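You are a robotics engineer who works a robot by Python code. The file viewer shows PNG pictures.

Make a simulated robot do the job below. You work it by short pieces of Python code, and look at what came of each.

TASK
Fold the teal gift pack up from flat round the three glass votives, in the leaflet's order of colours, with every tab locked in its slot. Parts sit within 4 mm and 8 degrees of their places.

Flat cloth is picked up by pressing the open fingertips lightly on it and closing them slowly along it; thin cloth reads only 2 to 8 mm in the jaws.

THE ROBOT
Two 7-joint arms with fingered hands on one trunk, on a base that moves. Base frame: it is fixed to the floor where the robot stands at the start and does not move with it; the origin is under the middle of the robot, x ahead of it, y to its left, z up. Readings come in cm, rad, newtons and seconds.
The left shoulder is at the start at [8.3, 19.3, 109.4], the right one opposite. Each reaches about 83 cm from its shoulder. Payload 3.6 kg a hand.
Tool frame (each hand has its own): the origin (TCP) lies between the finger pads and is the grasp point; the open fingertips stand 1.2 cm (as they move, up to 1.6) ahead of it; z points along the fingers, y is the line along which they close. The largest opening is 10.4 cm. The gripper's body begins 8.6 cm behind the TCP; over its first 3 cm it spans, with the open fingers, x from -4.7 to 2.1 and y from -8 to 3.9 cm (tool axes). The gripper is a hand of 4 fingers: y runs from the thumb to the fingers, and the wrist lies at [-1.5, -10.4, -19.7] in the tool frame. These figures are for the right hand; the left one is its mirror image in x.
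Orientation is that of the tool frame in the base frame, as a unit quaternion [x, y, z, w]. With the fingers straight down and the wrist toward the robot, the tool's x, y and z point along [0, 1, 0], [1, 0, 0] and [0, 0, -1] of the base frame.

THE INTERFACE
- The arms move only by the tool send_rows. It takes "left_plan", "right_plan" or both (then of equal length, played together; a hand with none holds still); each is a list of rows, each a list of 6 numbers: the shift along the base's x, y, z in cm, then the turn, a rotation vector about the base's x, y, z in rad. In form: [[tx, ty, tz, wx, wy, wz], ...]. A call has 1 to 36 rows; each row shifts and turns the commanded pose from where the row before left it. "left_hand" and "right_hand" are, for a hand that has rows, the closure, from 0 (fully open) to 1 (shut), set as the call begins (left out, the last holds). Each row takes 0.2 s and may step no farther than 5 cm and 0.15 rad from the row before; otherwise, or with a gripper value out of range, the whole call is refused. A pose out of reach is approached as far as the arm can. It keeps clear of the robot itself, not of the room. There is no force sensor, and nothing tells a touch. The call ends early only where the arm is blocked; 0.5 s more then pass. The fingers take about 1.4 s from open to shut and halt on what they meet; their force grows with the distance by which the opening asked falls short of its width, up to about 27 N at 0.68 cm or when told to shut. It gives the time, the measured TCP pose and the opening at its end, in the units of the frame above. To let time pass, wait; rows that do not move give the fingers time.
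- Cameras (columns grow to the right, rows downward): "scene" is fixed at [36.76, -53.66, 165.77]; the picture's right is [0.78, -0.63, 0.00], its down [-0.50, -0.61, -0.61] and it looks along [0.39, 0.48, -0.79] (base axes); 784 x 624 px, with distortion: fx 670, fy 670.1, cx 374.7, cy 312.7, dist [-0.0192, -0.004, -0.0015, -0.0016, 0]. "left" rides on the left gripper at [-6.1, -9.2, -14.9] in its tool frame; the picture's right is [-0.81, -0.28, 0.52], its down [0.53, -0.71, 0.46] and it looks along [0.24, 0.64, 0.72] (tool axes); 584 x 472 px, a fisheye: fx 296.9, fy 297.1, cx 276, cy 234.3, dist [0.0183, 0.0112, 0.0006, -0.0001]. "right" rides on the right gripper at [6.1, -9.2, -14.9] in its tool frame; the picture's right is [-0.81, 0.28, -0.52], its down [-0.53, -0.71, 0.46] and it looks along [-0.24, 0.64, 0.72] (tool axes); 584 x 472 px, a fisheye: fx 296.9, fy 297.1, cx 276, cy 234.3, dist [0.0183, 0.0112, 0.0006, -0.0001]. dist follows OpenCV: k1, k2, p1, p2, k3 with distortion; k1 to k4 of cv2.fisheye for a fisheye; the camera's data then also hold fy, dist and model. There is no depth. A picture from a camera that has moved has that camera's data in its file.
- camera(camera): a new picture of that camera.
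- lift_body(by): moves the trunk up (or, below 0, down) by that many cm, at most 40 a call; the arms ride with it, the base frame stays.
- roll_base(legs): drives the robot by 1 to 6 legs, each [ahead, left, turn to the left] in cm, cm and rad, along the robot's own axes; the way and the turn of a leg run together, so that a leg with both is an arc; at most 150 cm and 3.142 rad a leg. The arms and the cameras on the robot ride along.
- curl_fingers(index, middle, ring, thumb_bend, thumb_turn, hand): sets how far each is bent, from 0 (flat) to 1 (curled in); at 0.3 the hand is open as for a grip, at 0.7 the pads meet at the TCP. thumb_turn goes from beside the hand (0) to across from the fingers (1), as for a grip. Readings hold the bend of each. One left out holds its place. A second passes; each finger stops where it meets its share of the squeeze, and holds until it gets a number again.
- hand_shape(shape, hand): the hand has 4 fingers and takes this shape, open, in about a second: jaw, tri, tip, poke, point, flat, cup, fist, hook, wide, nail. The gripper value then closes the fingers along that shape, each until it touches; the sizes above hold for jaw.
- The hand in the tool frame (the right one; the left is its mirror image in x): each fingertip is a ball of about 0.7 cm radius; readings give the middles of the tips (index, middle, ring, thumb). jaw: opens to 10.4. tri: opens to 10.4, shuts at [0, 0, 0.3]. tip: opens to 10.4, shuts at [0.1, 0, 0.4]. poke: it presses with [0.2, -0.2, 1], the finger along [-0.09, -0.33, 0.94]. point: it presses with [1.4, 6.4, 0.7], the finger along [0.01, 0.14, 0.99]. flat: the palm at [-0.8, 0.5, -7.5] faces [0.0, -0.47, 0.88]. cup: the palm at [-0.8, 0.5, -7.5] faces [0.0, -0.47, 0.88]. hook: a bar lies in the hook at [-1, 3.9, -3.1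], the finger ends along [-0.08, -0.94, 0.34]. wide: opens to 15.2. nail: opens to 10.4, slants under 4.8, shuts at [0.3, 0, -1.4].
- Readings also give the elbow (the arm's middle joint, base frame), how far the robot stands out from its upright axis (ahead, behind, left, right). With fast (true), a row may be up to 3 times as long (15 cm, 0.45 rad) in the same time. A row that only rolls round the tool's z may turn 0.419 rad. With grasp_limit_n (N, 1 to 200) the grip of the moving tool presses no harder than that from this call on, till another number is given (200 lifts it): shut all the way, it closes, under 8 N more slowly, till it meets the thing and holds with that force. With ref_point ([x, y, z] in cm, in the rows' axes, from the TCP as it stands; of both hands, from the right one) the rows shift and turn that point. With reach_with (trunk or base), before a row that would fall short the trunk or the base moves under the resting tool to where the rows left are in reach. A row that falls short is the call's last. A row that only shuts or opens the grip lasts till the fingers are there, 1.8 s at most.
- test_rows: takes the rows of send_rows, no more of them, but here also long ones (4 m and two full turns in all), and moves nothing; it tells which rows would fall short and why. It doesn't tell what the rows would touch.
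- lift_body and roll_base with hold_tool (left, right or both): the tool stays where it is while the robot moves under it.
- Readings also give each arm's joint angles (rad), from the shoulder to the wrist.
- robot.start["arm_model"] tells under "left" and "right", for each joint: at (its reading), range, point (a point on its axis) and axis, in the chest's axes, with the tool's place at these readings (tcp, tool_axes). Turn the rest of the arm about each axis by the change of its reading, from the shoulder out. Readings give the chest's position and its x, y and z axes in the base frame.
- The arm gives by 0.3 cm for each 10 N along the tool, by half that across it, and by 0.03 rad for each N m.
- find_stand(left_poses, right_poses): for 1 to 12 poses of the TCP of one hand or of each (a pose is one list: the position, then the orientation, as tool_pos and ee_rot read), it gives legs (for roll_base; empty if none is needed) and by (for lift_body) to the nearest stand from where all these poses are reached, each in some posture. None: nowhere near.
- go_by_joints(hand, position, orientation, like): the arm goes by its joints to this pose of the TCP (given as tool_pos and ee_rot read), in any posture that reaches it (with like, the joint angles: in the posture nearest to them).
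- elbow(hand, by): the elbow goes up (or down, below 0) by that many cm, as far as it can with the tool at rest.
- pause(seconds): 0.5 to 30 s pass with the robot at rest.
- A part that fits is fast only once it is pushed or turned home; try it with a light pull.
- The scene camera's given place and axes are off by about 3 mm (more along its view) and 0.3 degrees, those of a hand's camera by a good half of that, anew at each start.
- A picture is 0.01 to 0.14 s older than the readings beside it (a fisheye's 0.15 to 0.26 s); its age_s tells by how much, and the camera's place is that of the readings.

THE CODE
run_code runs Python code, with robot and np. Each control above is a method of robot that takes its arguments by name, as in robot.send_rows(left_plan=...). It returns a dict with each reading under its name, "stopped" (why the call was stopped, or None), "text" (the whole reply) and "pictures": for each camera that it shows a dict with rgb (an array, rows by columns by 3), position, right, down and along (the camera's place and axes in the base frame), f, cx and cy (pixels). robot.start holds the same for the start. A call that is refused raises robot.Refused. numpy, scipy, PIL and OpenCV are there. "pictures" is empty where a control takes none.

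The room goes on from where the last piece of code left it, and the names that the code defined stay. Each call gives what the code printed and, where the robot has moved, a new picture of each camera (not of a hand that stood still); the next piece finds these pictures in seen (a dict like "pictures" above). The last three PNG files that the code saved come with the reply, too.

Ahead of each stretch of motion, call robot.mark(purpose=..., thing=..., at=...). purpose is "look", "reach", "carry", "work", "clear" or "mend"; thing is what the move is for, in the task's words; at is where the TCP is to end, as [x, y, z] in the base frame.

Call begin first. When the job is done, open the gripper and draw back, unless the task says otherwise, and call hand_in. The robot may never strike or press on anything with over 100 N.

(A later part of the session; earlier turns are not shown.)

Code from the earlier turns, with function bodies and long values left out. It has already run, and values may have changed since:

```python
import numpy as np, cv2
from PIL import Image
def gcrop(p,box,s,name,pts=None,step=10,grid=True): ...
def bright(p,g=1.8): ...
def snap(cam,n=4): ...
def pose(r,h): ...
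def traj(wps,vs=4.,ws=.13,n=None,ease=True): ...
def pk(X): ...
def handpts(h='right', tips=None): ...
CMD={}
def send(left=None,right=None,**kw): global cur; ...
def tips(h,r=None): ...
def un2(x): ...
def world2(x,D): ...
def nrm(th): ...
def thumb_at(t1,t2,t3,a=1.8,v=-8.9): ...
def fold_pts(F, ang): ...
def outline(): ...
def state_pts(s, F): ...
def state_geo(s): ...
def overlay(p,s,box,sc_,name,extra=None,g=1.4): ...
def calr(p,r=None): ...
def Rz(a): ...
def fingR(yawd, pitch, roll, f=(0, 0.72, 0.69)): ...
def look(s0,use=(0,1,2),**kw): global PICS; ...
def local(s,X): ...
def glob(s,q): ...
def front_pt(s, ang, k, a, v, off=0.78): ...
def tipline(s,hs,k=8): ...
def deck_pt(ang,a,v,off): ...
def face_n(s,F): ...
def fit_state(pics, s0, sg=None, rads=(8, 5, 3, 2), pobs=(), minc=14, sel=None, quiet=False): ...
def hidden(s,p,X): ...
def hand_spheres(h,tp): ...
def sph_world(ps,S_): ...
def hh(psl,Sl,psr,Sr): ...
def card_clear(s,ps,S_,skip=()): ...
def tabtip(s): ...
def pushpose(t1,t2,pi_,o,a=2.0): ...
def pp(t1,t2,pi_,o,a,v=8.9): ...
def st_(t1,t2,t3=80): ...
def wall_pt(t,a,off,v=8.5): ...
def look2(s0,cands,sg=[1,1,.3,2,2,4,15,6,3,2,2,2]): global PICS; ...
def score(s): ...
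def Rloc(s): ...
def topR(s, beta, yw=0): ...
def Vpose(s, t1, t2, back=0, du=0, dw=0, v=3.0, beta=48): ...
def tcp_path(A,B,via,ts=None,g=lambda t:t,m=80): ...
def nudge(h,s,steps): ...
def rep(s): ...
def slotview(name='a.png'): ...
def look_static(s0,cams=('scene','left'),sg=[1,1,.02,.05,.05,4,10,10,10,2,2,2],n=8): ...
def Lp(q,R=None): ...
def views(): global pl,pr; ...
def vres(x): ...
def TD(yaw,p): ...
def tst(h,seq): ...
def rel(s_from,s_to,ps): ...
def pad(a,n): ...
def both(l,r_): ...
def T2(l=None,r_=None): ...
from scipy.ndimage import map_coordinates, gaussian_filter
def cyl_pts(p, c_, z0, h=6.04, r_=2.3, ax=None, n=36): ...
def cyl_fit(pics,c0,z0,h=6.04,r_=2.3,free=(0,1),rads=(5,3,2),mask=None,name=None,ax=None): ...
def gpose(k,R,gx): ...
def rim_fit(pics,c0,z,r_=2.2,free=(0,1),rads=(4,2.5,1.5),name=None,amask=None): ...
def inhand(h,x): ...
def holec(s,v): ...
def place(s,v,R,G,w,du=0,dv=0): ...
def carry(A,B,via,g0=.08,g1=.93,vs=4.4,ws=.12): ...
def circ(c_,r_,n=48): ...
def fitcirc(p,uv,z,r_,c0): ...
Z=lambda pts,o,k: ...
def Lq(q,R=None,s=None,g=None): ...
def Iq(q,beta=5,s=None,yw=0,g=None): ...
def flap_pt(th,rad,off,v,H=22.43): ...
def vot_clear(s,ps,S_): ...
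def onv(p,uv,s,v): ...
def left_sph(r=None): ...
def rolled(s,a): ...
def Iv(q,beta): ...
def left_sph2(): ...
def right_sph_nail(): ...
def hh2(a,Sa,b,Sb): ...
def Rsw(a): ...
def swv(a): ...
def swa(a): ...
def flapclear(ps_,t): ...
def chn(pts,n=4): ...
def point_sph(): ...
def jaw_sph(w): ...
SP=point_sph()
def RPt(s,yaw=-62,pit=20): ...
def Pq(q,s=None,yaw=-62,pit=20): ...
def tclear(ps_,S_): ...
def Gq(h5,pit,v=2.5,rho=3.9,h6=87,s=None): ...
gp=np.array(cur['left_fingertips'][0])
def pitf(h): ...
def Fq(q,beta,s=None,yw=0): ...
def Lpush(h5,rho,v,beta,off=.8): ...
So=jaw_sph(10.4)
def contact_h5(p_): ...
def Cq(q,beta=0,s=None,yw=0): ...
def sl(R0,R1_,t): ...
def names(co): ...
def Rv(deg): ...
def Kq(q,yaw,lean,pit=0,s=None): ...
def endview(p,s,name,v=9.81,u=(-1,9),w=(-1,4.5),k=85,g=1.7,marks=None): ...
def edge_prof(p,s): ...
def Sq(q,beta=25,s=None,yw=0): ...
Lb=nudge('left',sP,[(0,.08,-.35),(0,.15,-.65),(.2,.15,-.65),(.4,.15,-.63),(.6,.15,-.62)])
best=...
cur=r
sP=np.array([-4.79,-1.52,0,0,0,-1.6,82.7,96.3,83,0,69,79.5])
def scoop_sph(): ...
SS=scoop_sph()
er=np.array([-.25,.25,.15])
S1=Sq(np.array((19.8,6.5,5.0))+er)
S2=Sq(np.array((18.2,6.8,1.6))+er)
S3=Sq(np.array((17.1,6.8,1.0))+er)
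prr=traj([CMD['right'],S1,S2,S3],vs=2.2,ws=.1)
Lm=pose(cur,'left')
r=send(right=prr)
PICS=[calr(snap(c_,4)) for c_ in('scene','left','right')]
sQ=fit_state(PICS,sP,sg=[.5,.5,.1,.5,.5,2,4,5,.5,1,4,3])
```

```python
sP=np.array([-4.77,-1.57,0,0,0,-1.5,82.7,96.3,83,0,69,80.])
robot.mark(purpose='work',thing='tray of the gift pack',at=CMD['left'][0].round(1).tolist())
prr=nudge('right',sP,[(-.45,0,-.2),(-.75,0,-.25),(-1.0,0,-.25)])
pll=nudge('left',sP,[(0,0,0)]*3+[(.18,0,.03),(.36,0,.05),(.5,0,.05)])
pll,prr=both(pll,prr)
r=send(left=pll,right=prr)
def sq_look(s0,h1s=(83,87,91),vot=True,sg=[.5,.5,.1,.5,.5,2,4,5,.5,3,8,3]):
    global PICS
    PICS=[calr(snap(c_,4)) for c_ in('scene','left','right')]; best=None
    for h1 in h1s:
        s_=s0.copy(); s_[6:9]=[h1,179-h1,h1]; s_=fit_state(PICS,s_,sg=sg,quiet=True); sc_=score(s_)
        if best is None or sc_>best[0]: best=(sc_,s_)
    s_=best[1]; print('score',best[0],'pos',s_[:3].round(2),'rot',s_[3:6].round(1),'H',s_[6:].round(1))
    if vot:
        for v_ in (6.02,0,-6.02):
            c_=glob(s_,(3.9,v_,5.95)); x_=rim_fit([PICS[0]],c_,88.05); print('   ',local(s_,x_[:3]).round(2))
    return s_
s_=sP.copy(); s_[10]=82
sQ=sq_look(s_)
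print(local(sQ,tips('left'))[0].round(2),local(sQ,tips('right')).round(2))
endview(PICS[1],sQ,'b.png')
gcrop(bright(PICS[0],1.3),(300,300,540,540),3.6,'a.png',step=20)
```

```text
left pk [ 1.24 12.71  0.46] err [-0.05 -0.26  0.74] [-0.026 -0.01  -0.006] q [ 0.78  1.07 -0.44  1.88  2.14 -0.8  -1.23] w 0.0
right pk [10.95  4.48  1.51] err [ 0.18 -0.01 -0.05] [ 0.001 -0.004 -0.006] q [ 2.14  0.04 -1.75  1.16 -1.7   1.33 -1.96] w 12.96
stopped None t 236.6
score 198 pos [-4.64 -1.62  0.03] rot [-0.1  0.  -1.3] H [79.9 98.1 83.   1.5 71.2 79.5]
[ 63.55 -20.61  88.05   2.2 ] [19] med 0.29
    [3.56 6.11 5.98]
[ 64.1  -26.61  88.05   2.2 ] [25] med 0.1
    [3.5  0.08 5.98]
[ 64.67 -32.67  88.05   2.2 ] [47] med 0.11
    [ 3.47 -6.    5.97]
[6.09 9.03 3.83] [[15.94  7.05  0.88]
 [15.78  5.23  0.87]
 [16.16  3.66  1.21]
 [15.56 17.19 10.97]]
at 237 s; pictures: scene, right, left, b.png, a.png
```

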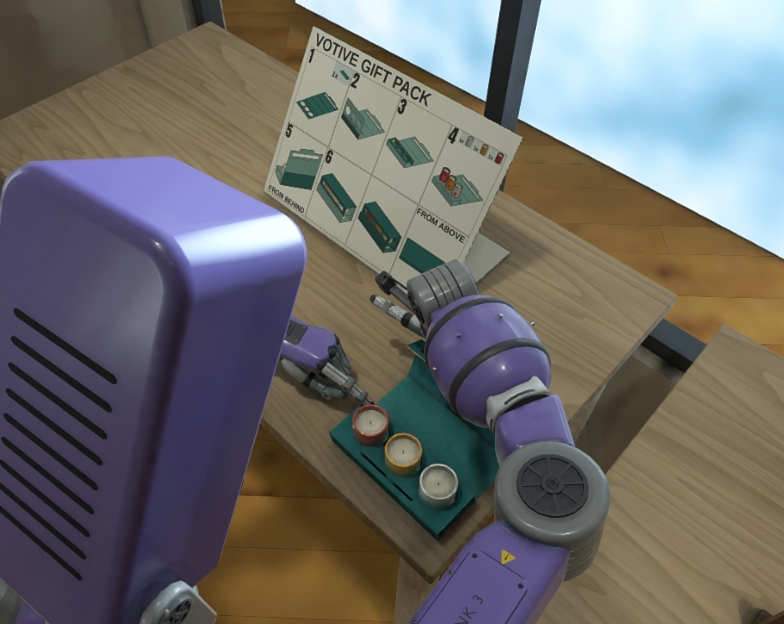

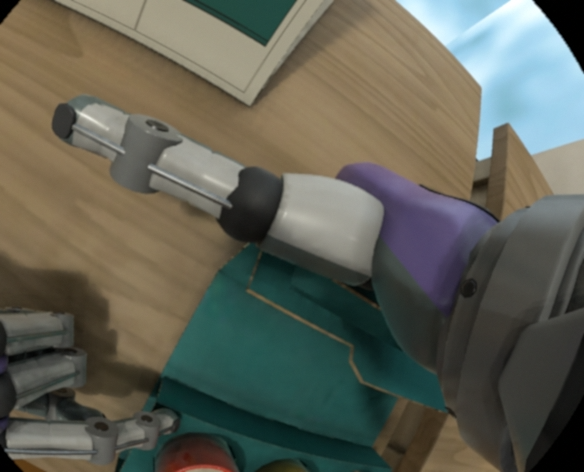

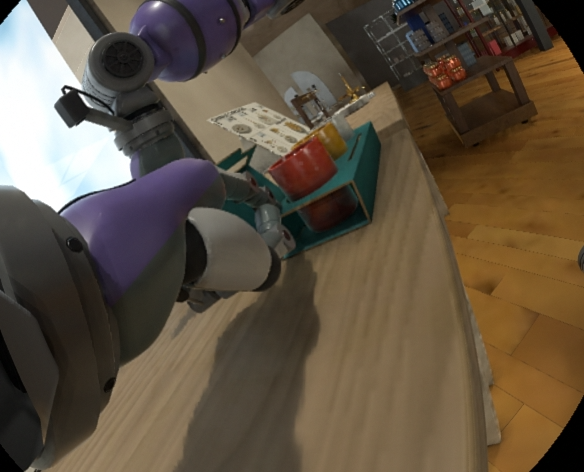

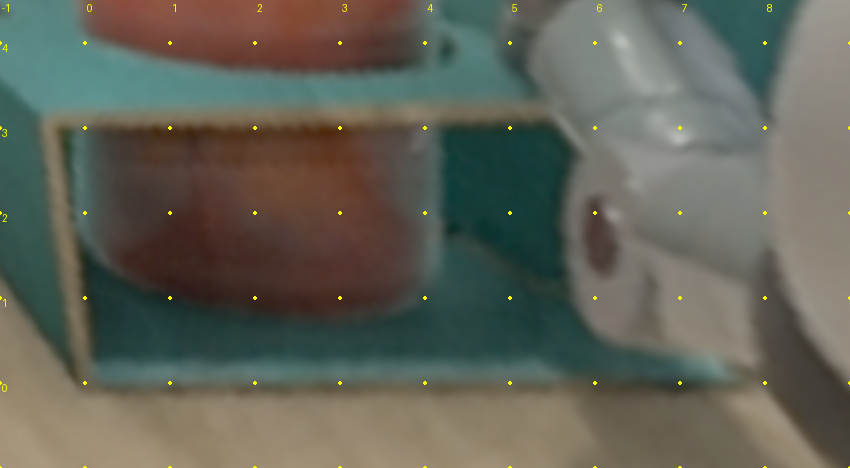

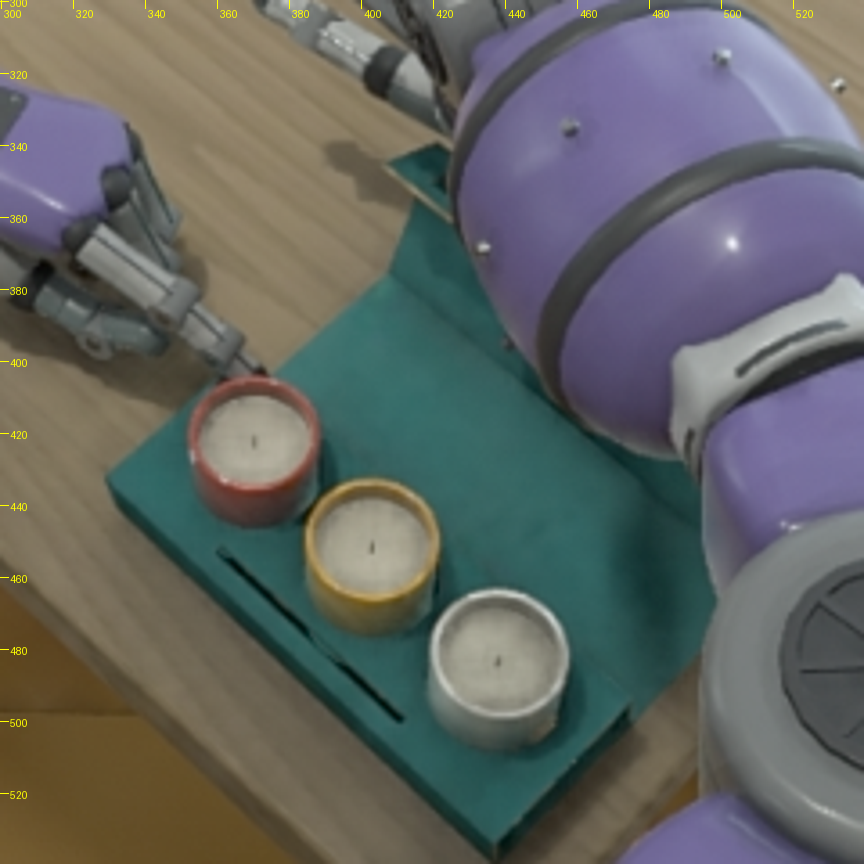

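```python
print(cur['left_fingertips'],cur['left_bend']); print(cur['right_fingertips'],cur['right_bend'])
print(local(sP,tips('left'))[0].round(2), local(sP,CMD['left'][0]+CMD['left'][1]@gp).round(2))
print(robot.start['text'][:3000])
gcrop(bright(PICS[2],1.5),(60,370,260,472),4.5,'a.png',step=20)
gcrop(bright(PICS[1],1.5),(200,110,400,270),4.5,'b.png',step=20)
```

```text
[[-1.5, 6.23, -0.02], [1.03, -0.67, -5.64], [2.43, -1.01, -6.16], [-1.77, 3.03, -2.66]] [0.29, 1.0, 1.0, 1.0, 0.87]
[[0.6, 0.71, 0.36], [-1.23, 0.58, 0.42], [-2.79, 0.8, -0.06], [10.76, -3.94, -8.58]] [0.69, 0.7, 0.7, 0.15, 0.04]
[6.19 9.01 3.84] [6.39 9.26 2.88]
t: 0.0
left_tool_pos: [52.36, 19.35, 103.18]
left_ee_rot: [0.707, 0.707, 0.0, 0.001]
left_gripper_width: 10.37
left_shape: jaw
left_bend: [0.3, 0.3, 0.3, 0.3, 0.97]
left_fingertips: [[-0.5, 5.76, 0.34], [1.15, 5.93, 0.37], [2.82, 6.01, -0.04], [0.01, -6.01, 0.2]]
left_joint angles: [1.747, 0.705, -0.546, 2.047, 0.956, -2.011, 0.799]
left_elbow: [32.07, 38.15, 102.36]
right_tool_pos: [45.14, -24.2, 113.66]
right_ee_rot: [0.708, 0.707, 0.0, -0.001]
right_gripper_width: 10.35
right_shape: jaw
right_bend: [0.3, 0.3, 0.3, 0.3, 0.97]
right_fingertips: [[0.57, 5.83, 0.29], [-1.07, 5.87, 0.43], [-2.81, 5.93, 0.07], [-0.02, -5.86, 0.22]]
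right_joint angles: [2.196, 0.991, -0.712, 2.051, -1.71, 2.011, -2.251]
right_elbow: [26.73, -44.05, 112.21]
trunk travel left (down, up): [-32.5, 21.1]
robot x, y, heading: [0.11, -0.07, -0.001]
stands out: [59.9, 27.9, 46.0, 52.1]
chest position: [6.65, 0.04, 110.46]
chest axes: [[0.8388, 0.0, -0.5444], [0.0, 1.0, 0.0], [0.5444, 0.0, 0.8388]]
at 237 s; pictures: a.png, b.png
```

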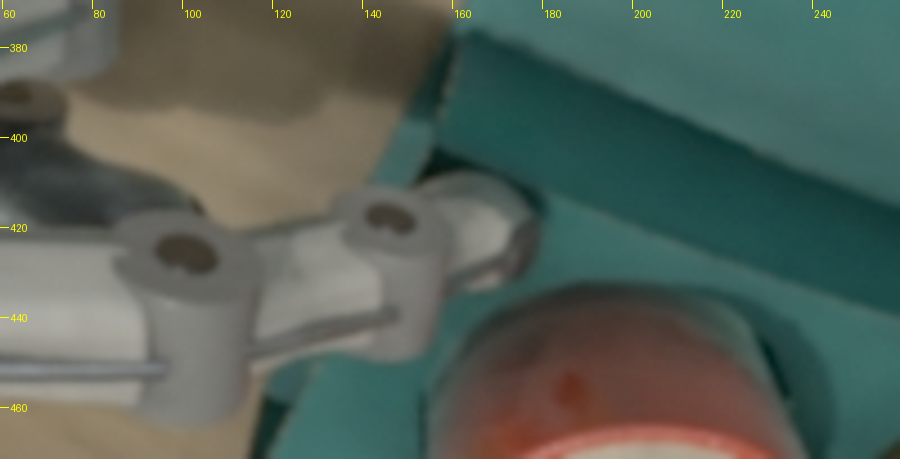

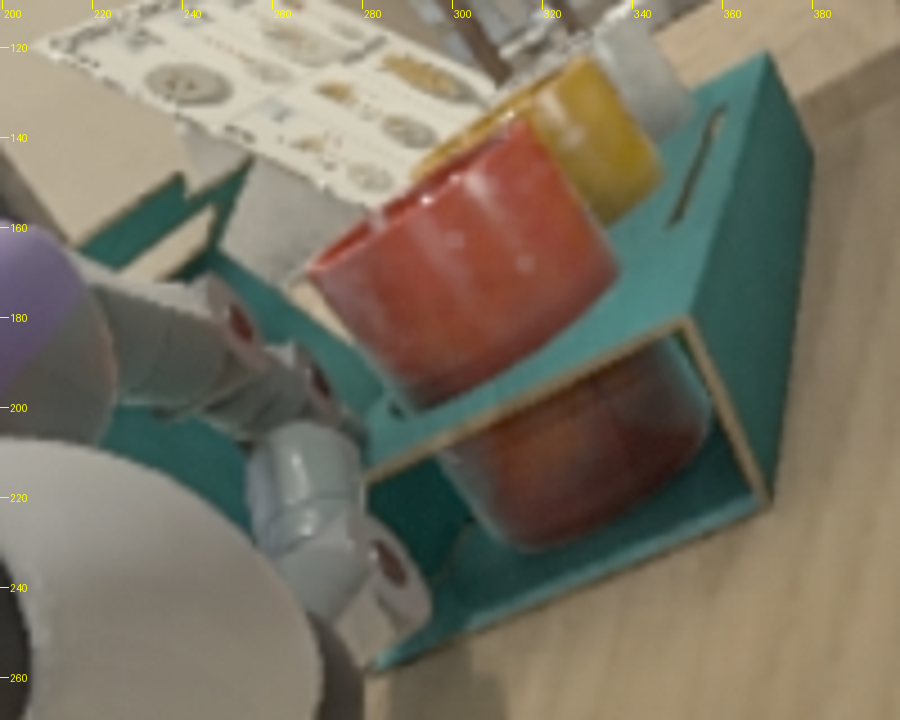

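```python
prr=nudge('right',sP,[(-.15,0,-.08),(-.35,0,-.15),(-.55,0,-.18),(-.75,0,-.18),(-.75,0,-.18)])
pll=nudge('left',sP,[(0,-.05,.2),(.03,-.1,.4),(.08,-.1,.45),(.15,-.1,.45),(.2,-.1,.45)])
r=send(left=pll,right=prr)
s_=sP.copy(); s_[10]=82
sQ=sq_look(s_,sg=[.5,.5,.1,.5,.5,2,4,5,.5,4,12,3])
print(local(sQ,tips('left'))[0].round(2),local(sQ,tips('right')).round(2),cur['left_fingertips'][0],cur['right_fingertips'])
endview(PICS[1],sQ,'b.png')
gcrop(bright(PICS[0],1.3),(300,300,540,540),3.6,'a.png',step=20)
```

```text
left pk [ 1.28 12.6   0.8 ] err [-0.21 -0.26  0.63] [-0.02  -0.005 -0.016] q [ 0.8   1.08 -0.45  1.88  2.13 -0.8  -1.21] w 9.59
right pk [10.36  4.21  1.49] err [ 0.34 -0.3   0.11] [-0.    -0.009 -0.007] q [ 2.14  0.06 -1.75  1.21 -1.71  1.33 -1.92] w 13.06
stopped None t 238.1
score 189 pos [-5.17 -1.19 -0.01] rot [ 0.1 -0.  -4. ] H [ 82.4  95.9 177.4   0.   78.2  91.3]
[ 63.41 -20.41  88.05   2.2 ] [18] med 0.27
    [3.71 6.1  6.01]
[ 63.69 -26.43  88.05   2.2 ] [28] med 0.2
    [3.67 0.08 6.01]
[ 63.99 -32.5   88.05   2.2 ] [48] med 0.11
    [ 3.64 -6.01  6.02]
[6.37 9.07 3.93] [[15.6   6.81  0.8 ]
 [15.52  5.31  0.75]
 [15.85  3.8   1.19]
 [14.73 17.24 10.91]] [-1.27, 5.95, 0.05] [[0.33, 0.73, 0.43], [-1.17, 0.64, 0.53], [-2.69, 0.71, 0.02], [10.76, -3.94, -8.58]]
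at 238 s; pictures: scene, right, left, b.png, a.png
```

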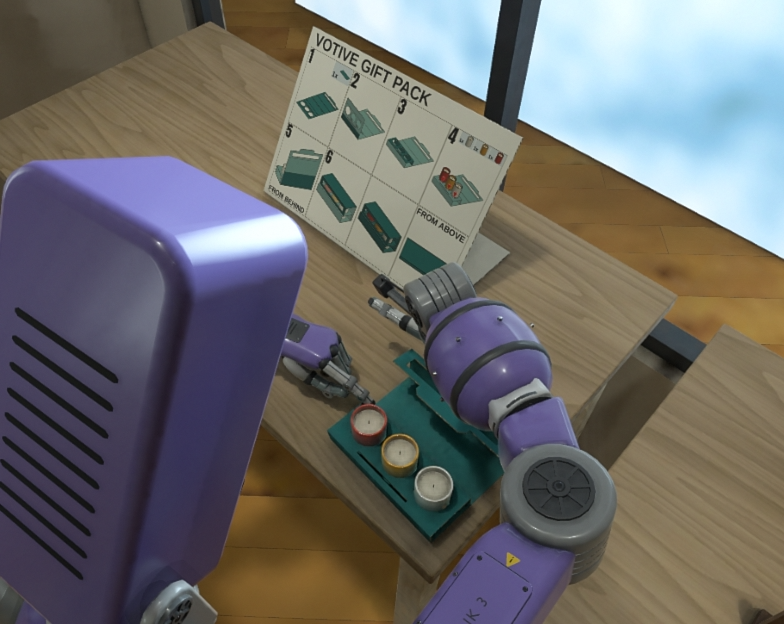

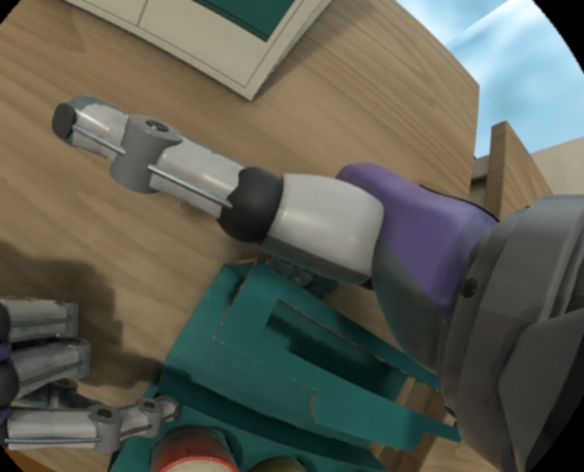

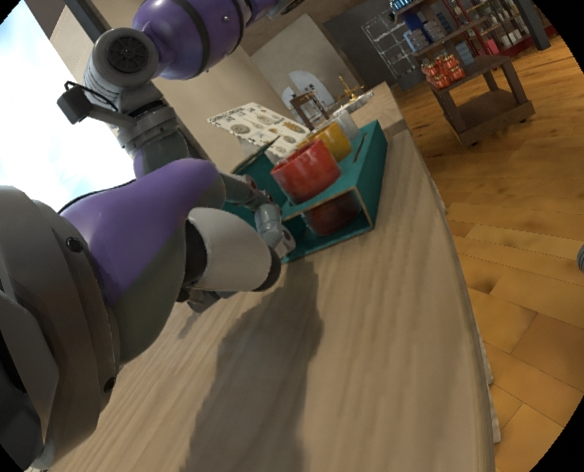

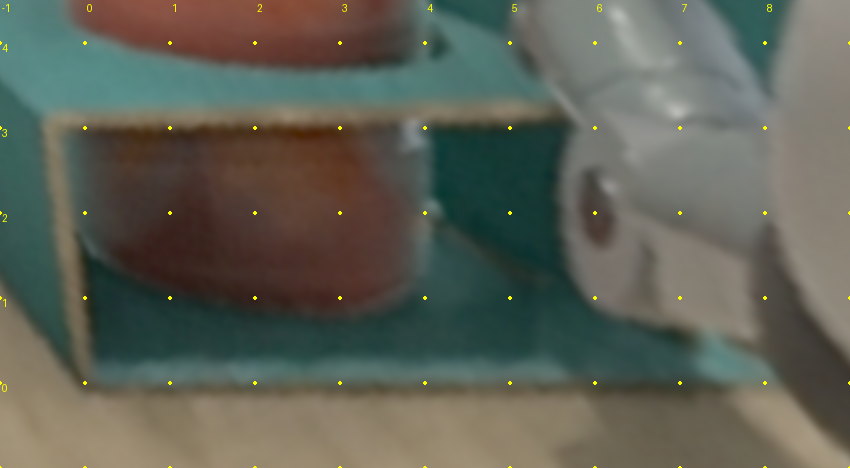

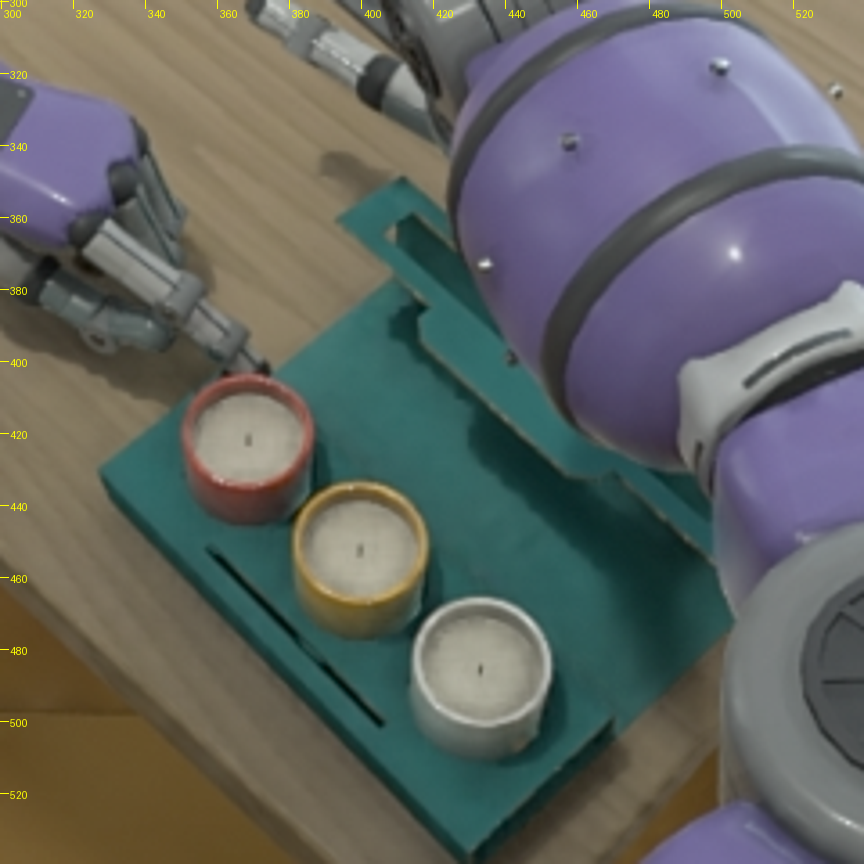

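```python
sP=np.array([-5.17,-1.19,0,0,0,-4.0,83,96,83,0,70,80.])
SS=scoop_sph()
S1=Sq((17.6,6.9,1.3)); S2=Sq((19.6,6.6,4.5)); S4=Sq((19.8,5.0,12.5),22)
prr=traj([CMD['right'],S1,S2,S4],vs=2.2,ws=.1)
La1=Pq((6.4,9.3,4.6),yaw=-70,pit=30); La2=Pq((6.9,10.2,5.3),yaw=-66,pit=20)
pll=[CMD['left']]*3+traj([CMD['left'],La1,La2],vs=.9,ws=.08)
pll,prr=both(pll,prr)
print([card_clear(sP,b,SS)[0] for b in prr],min(hh2(b,SS,a,SP)[0] for a,b in zip(pll,prr)))
T2(pll,prr)
robot.mark(purpose='mend',thing='leaning tray of the gift pack',at=Cq((3.5,0,2.2))[0].round(1).tolist())
r=send(left=pll,right=prr)
sQ=sq_look(sP,h1s=(83,87),sg=[.5,.5,.1,.5,.5,2,4,5,.5,4,8,3])
endview(PICS[1],sQ,'b.png')
```

```text
[-0.8, -0.1, 1.2, 1.8, 1.6, 1.2, 2.1, 3.6, 4.8, 5.3] 5.4
every row is in reach
left pk [ 1.85 14.39  3.11] err [ 0.11 -0.04 -0.1 ] [ 0.    -0.001 -0.003] q [ 1.02  1.15 -0.56  1.94  1.92 -0.91 -0.9 ] w 0.0
right pk [14.5   1.75 13.13] err [ 0.11 -0.11 -0.  ] [ 0.001 -0.001  0.001] q [ 2.31  0.08 -1.65  1.08 -1.61  1.48 -2.07] w 12.89
stopped None t 240.8
score 368 pos [-5.06 -0.9   0.04] rot [ 0.2  0.3 -5.7] H [81.8 96.8 83.4  1.  68.5 80.1]
[ 63.65 -20.2   88.05   2.2 ] [19] med 0.29
    [3.66 6.12 5.96]
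[ 63.78 -26.26  88.05   2.2 ] [29] med 0.12
    [3.65 0.07 5.98]
[ 63.88 -32.35  88.05   2.2 ] [48] med 0.11
    [ 3.61 -6.03  6.  ]
at 241 s; pictures: scene, right, left, b.png
```

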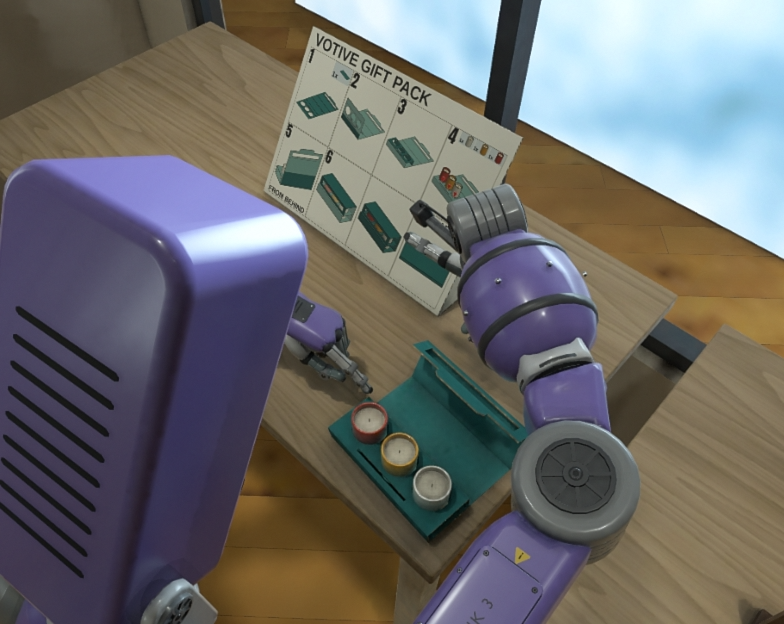

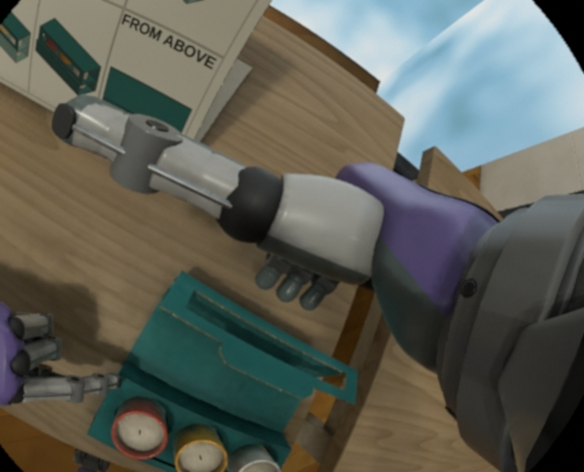

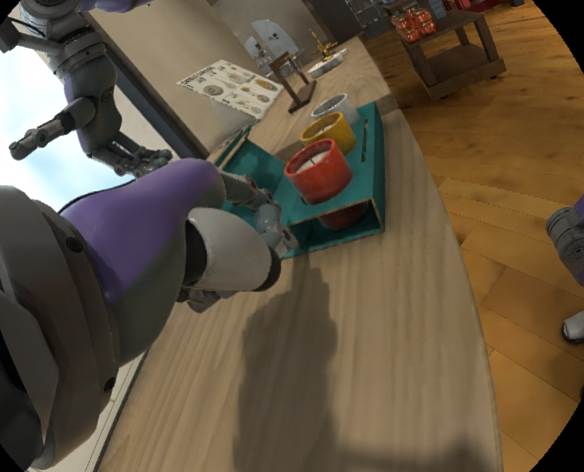

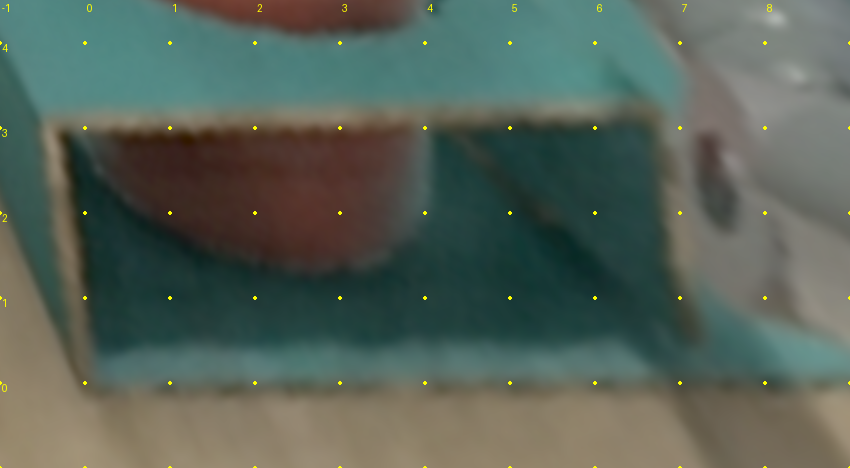

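```python
sP=np.array([-5.08,-0.93,0,0,0,-5.7,82.5,96.3,82,0,69,80.])
Rb1=Cq((13.0,2.5,15.5),12); Rb2=Cq((6.0,.3,14.0),3); Rb3=Cq((3.5,.2,10.0))
prr=traj([CMD['right'],Rb1,Rb2,Rb3],vs=2.1,ws=.1)
Lc1=Pq((10.0,10.2,3.6),pit=13); Lc2=Pq((11.8,8.95,1.3),pit=10); Lc3=Pq((11.8,8.95,-.05),pit=10)
pll=traj([CMD['left'],Lc1,Lc2],vs=1.4,ws=.08)+[Pq((11.8,8.95,.6),pit=10),Pq((11.8,8.95,.2),pit=10),Lc3]
pll=[CMD['left']]*max(0,len(prr)-len(pll))+pll
pll,prr=both(pll,prr)
print(len(prr),[card_clear(sP,b,So)[0] for b in prr],[card_clear(sP,a,SP)[0] for a in pll],min(hh2(b,So,a,SP)[0] for a,b in zip(pll,prr)),min(hh2(b,SS,a,SP)[0] for a,b in zip(pll,prr)))
T2(pll,prr)
r=send(left=pll,right=prr,right_hand=0.0)
print(cur['right_fingertips'],cur['right_bend'])
sQ=sq_look(sP,h1s=(83,87),vot=False,sg=[.5,.5,.1,.5,.5,2,4,5,.5,4,8,3])
print(local(sQ,tips('left'))[0].round(2),local(sQ,tips('right')).round(2))
endview(PICS[1],sQ,'b.png')
```

```text
12 [5.0, 5.5, 6.4, 6.3, 5.8, 4.9, 4.1, 3.6, 3.5, 3.1, 3.1, 3.2] [1.3, 1.3, 1.2, 1.4, 2.1, 2.5, 1.6, 1.0, 0.6, -0.1, -0.5, -0.7] 9.4 10.1
every row is in reach
left pk [ 6.48 12.95 -0.77] err [-0.05 -0.    0.33] [-0.01  -0.007 -0.002] q [ 1.24  0.96 -0.72  1.79  1.62 -1.04 -0.7 ] w 0.0
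right pk [-1.47 -1.2  10.2 ] err [ 0.1  -0.12  0.2 ] [ 0.001 -0.001 -0.007] q [ 2.45  0.3  -1.76  2.2  -1.98  1.59 -1.12] w 10.16
stopped None t 243.4
[[0.65, 5.81, 0.31], [-1.04, 5.96, 0.45], [-2.74, 6.04, -0.01], [-0.06, -6.0, 0.19]] [0.31, 0.3, 0.3, 0.3, 0.97]
score 207 pos [-5.1  -0.9  -0.06] rot [ 0.3 -0.  -5.7] H [84.  94.9 83.2 -0.  67.7 80.3]
[11.84  8.61  0.54] [[ 9.46  0.73  9.95]
 [ 9.59 -0.96  9.82]
 [ 9.66 -2.66 10.28]
 [-2.36  0.09 10.06]]
at 243 s; pictures: scene, right, left, b.png
```

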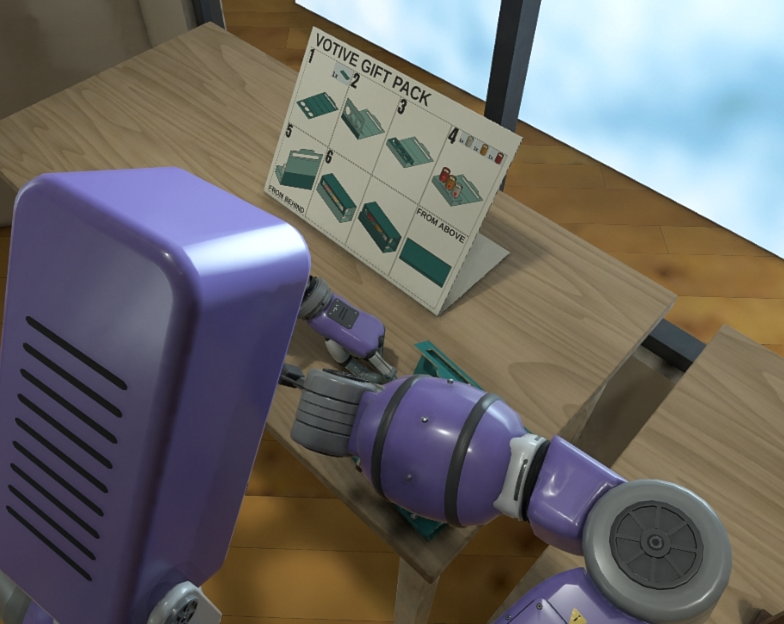

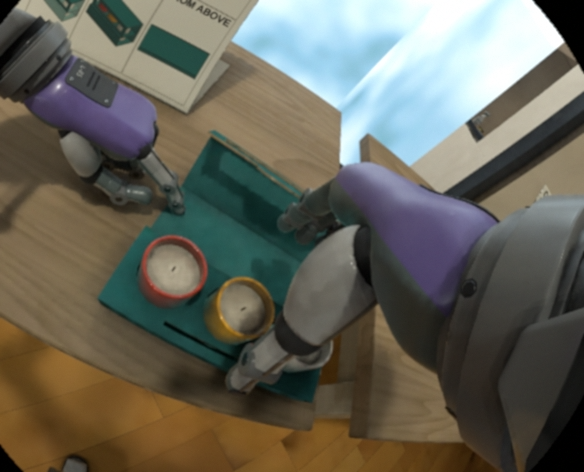

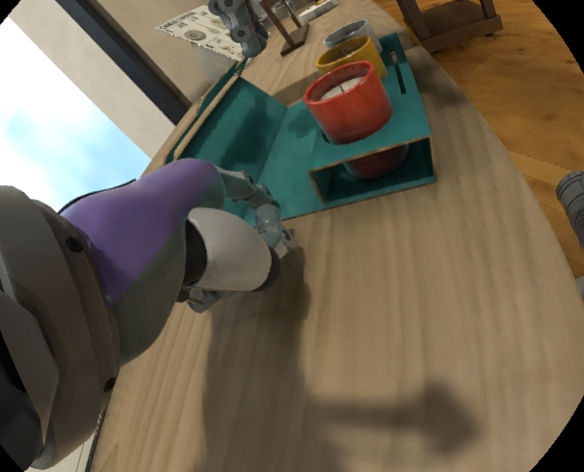

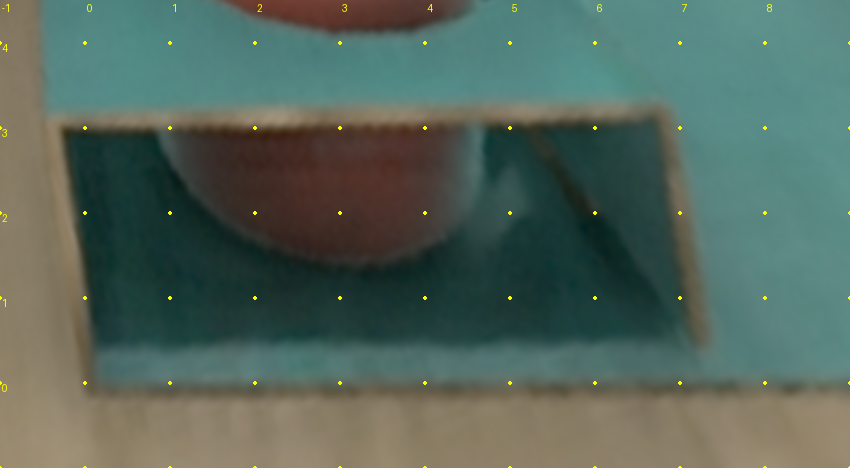

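```python
sP=np.array([-5.09,-0.91,0,0,0,-5.7,82.7,96.1,80,0,68.5,80.])
Rc1=Cq((3.35,3.0,6.5)); Rc2=Cq((3.25,3.7,2.25))
prr=traj([CMD['right'],Rc1,Rc2],vs=2.0,ws=.1)
pll=nudge('left',sP,[(0,.05,-.15),(0,.08,-.25)])
pll,prr=both(pll,prr)
print([card_clear(sP,b,So)[0] for b in prr],min(hh2(b,So,a,SP)[0] for a,b in zip(pll,prr)),min(vot_clear(sP,b,So) for b in prr))
T2(pll,prr)
r=send(left=pll,right=prr)
print(local(sP,tips('right')).round(2))
c_=local(sP,tips('right')); du=3.41-(c_[:3,0].mean()+c_[3,0])/2; print('du',du)
r=send(right=nudge('right',sP,[(np.clip(du,-.3,.3),0,0)]*4),right_hand=0.34,grasp_limit_n=15)
print(local(sP,tips('right')).round(2))
pE=calr(snap('left',5)); endview(pE,sP,'b.png',w=(-1,5.5))
```

```text
[3.3, 3.1, 2.9, 2.9, 2.1, 1.4, 1.3, 1.1] 4.0 0.5
every row is in reach
left pk [ 6.43 12.8  -0.67] err [-0.1  -0.24  0.68] [-0.021 -0.012 -0.002] q [ 1.24  0.96 -0.71  1.79  1.64 -1.03 -0.71] w 0.0
right pk [-1.54  2.12  2.42] err [-0.05 -0.33  0.17] [ 0.001  0.001 -0.007] q [ 2.29  0.15 -1.89  2.09 -2.16  1.56 -1.02] w 10.16
stopped None t 245.3
[[ 9.05  3.98  2.1 ]
 [ 9.19  2.29  1.96]
 [ 9.26  0.59  2.42]
 [-2.77  3.34  2.24]]
du 0.21179847144322395
left pk [ 6.42 12.75 -0.68] err [-0.12 -0.28  0.67] [-0.021 -0.012 -0.002] q [ 1.24  0.96 -0.71  1.79  1.63 -1.03 -0.71] w 9.58
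right pk [-1.17  2.24  2.32] err [ 0.11 -0.18  0.07] [ 0.001 -0.001 -0.004] q [ 2.29  0.15 -1.89  2.08 -2.16  1.55 -1.03] w 7.2
stopped None t 246.5
[[ 7.7   4.16  1.82]
 [ 7.84  2.35  1.9 ]
 [ 7.72  0.66  2.39]
 [-0.86  3.52  2.02]]
at 246 s; pictures: scene, right, left, b.png
```

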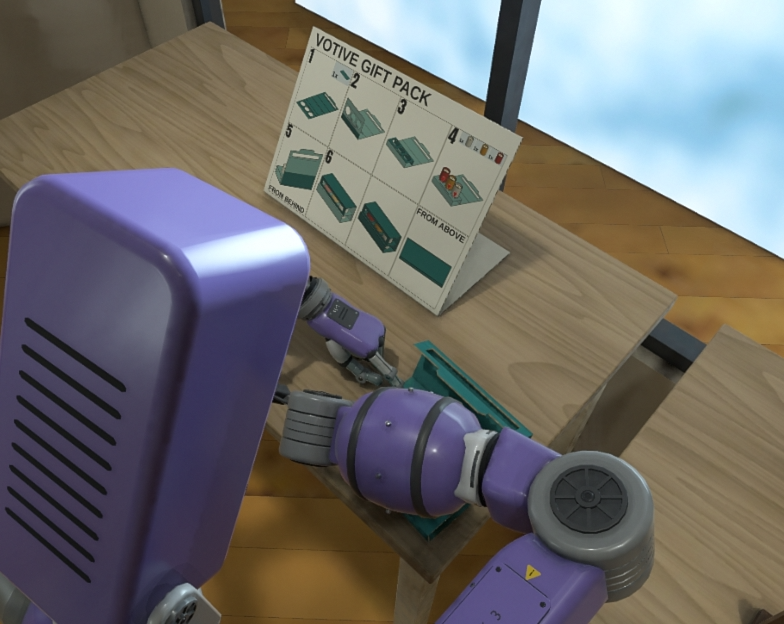

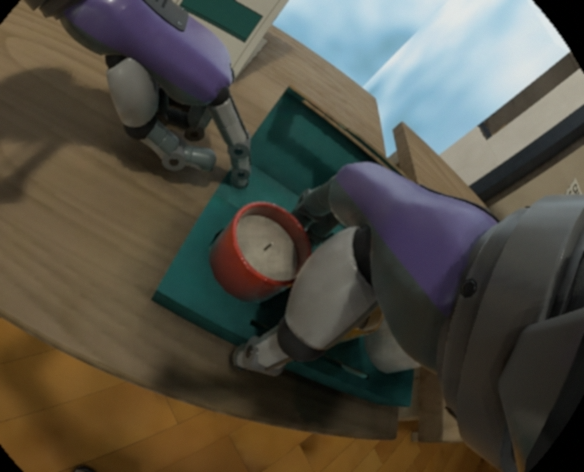

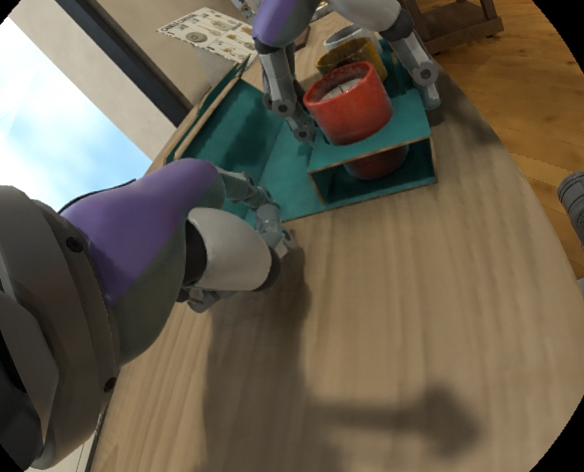

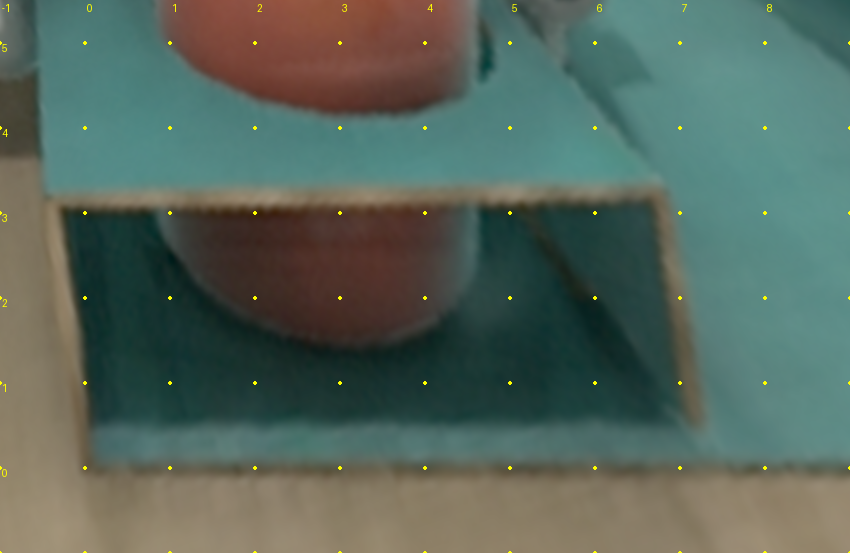

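```python
def rotv(P_,q,deg,s=None,shift=(0,0,0)):
    s=sP if s is None else s; Rl=Rloc(s); Rm=Rl@Rv(deg)@Rl.T; c_=glob(s,q); return (c_+Rm@(P_[0]-c_)+Rl@np.array(shift,float),Rm@P_[1])
Rg0=CMD['right']
prr=[Rg0]+[rotv(Rg0,(-.3,3.5,3.1),-a_) for a_ in (1.3,2.6,3.9,5.0)]
r=send(right=prr)
print(local(sP,tips('right')).round(2))
pE=calr(snap('left',5)); endview(pE,sP,'b.png',w=(-1,5.5))
```

```text
left pk [ 6.61 12.84 -0.7 ] err [ 0.07 -0.2   0.65] [-0.025 -0.013  0.002] q [ 1.24  0.96 -0.71  1.79  1.63 -1.03 -0.71] w 9.58
right pk [-0.99  2.3   2.6 ] err [ 0.23 -0.12  0.02] [-0.002  0.001 -0.005] q [ 2.3   0.12 -1.92  2.11 -2.23  1.61 -0.96] w 7.15
stopped None t 247.8
[[ 7.85  4.08  2.49]
 [ 8.03  2.42  2.55]
 [ 7.66  0.81  2.93]
 [-0.73  3.49  1.95]]
at 248 s; pictures: scene, right, b.png
```

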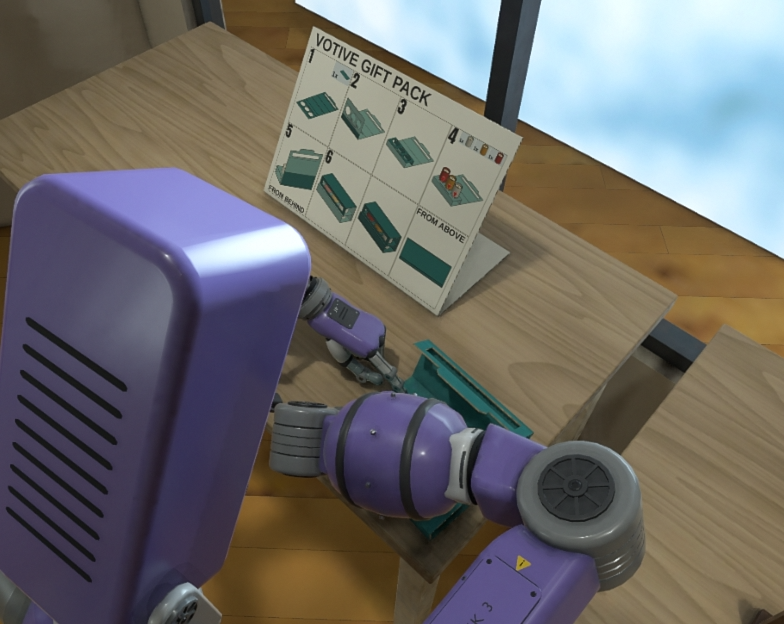

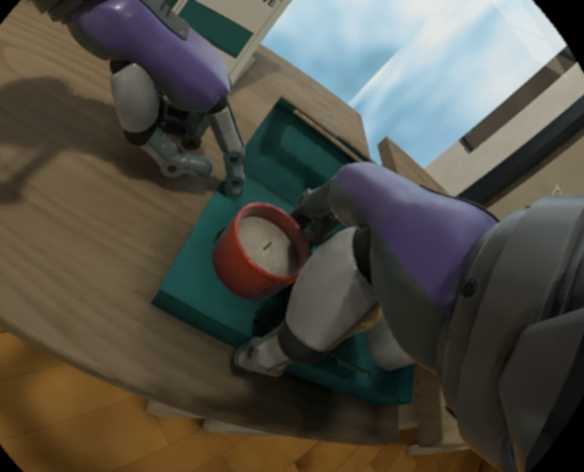

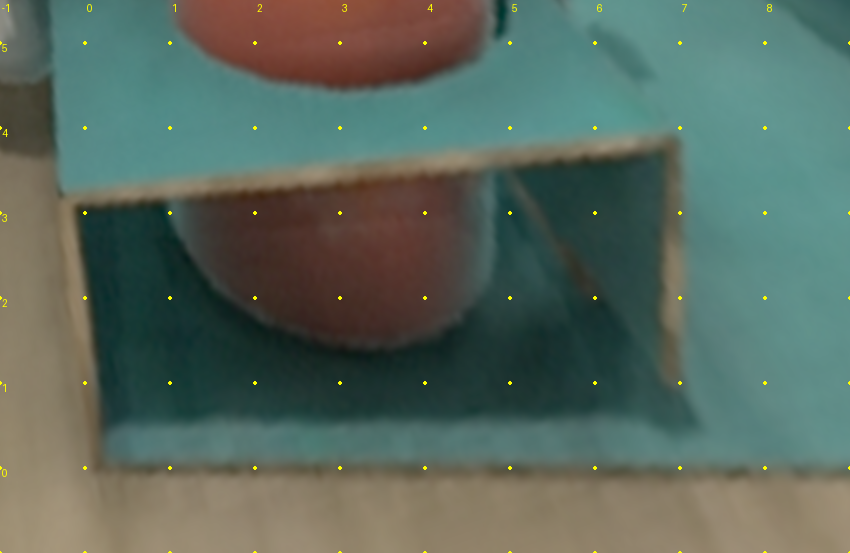

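```python
def profile(p,s,show=None,wd=(2.6,4.4)):
    # edges of the open left end: front wall, base, deck, leg
    o,uu,ww=endview(p,s,show,w=(-1,5.5)); o=endview(p,s,None,w=(-1,5.5),g=1.0)[0].astype(float); br=gaussian_filter(o[...,0]-.55*o[...,1],3)
    def ridge(t,f_):
        i=f_.argmax(); k=np.abs(np.arange(len(f_))-i)<9; wt=f_[k]-f_[k].min(); return (t[k]*wt).sum()/wt.sum()
    ws=np.arange(.5,2.8,.2); m=(uu>-.9)&(uu<.9)
    g_=gaussian_filter(o[...,0],2); du_=np.gradient(g_,axis=1)
    fw=np.polyfit(ws,[ridge(uu[m],-du_[np.abs(ww-w_).argmin(),m])-.1 for w_ in ws],1)
    us=np.arange(.6,6.2,.3); m=(ww>wd[0])&(ww<wd[1]); dk=np.polyfit(us,[ridge(ww[m],br[m,np.abs(uu-u_).argmin()]) for u_ in us],1)
    ws=np.arange(1.4,2.9,.15); m=(uu>6.3)&(uu<8.3); lg=np.polyfit(ws,[ridge(uu[m],br[np.abs(ww-w_).argmin(),m]) for w_ in ws],1)
    print('H1 %.1f foot %.2f | deck slope %.1f front %.2f | leg tilt %.1f top %.2f foot %.2f'%(90+np.degrees(fw[0]),fw[1],np.degrees(dk[0]),dk[1],np.degrees(-lg[0]),np.polyval(lg,3.2),lg[1]))
profile(pE,sP)
r=send(right=nudge('right',sP,[(.13,0,0),(.26,0,0),(.38,0,0)]))
print(local(sP,tips('right')).round(2))
pE=calr(snap('left',5)); profile(pE,sP,'b.png')
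```

```text
H1 83.3 foot 0.14 | deck slope 5.7 front 3.16 | leg tilt 0.3 top 6.91 foot 6.93
left pk [ 6.64 12.84 -0.71] err [ 0.1  -0.19  0.64] [-0.025 -0.014  0.004] q [ 1.24  0.96 -0.71  1.79  1.63 -1.02 -0.71] w 9.58
right pk [-0.73  2.3   2.56] err [ 0.11 -0.08 -0.02] [-0.002  0.001 -0.004] q [ 2.3   0.12 -1.92  2.1  -2.23  1.6  -0.97] w 7.14
stopped None t 249.0
[[ 8.11  4.11  2.45]
 [ 8.3   2.45  2.51]
 [ 7.93  0.84  2.89]
 [-0.56  3.56  1.85]]
H1 84.6 foot 0.21 | deck slope 5.7 front 3.17 | leg tilt 2.7 top 7.15 foot 7.30
at 249 s; pictures: scene, b.png
```

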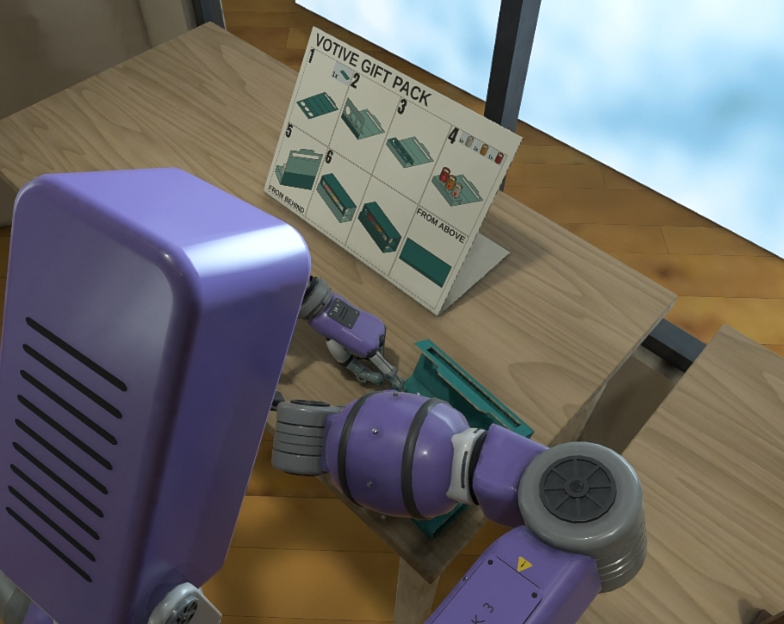

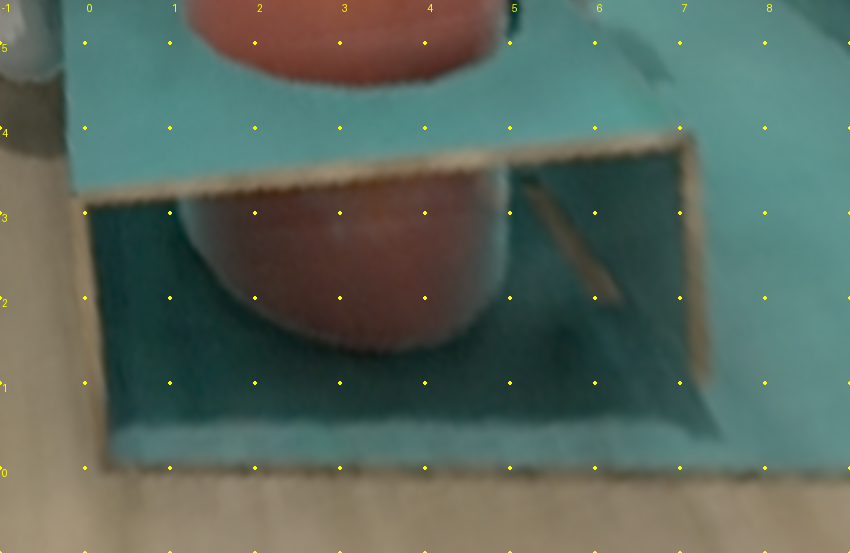

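```python
r=send(right=nudge('right',sP,[(.13,0,.03),(.26,0,.06),(.36,0,.08)]))
print(local(sP,tips('right')).round(2))
pE=calr(snap('left',5)); profile(pE,sP,'b.png')
```

```text
left pk [ 6.64 12.87 -0.69] err [ 0.11 -0.16  0.66] [-0.025 -0.014  0.004] q [ 1.24  0.96 -0.71  1.79  1.63 -1.02 -0.71] w 0.0
right pk [-0.47  2.2   2.7 ] err [ 0.01 -0.15  0.04] [-0.001  0.002 -0.002] q [ 2.3   0.13 -1.92  2.09 -2.23  1.59 -0.98] w 7.31
stopped None t 250.1
[[ 8.37  4.04  2.59]
 [ 8.57  2.38  2.64]
 [ 8.2   0.77  3.02]
 [-0.52  3.43  1.94]]
H1 88.4 foot 0.21 | deck slope 5.8 front 3.17 | leg tilt 7.5 top 7.41 foot 7.82
at 250 s; pictures: scene, right, left, b.png
```

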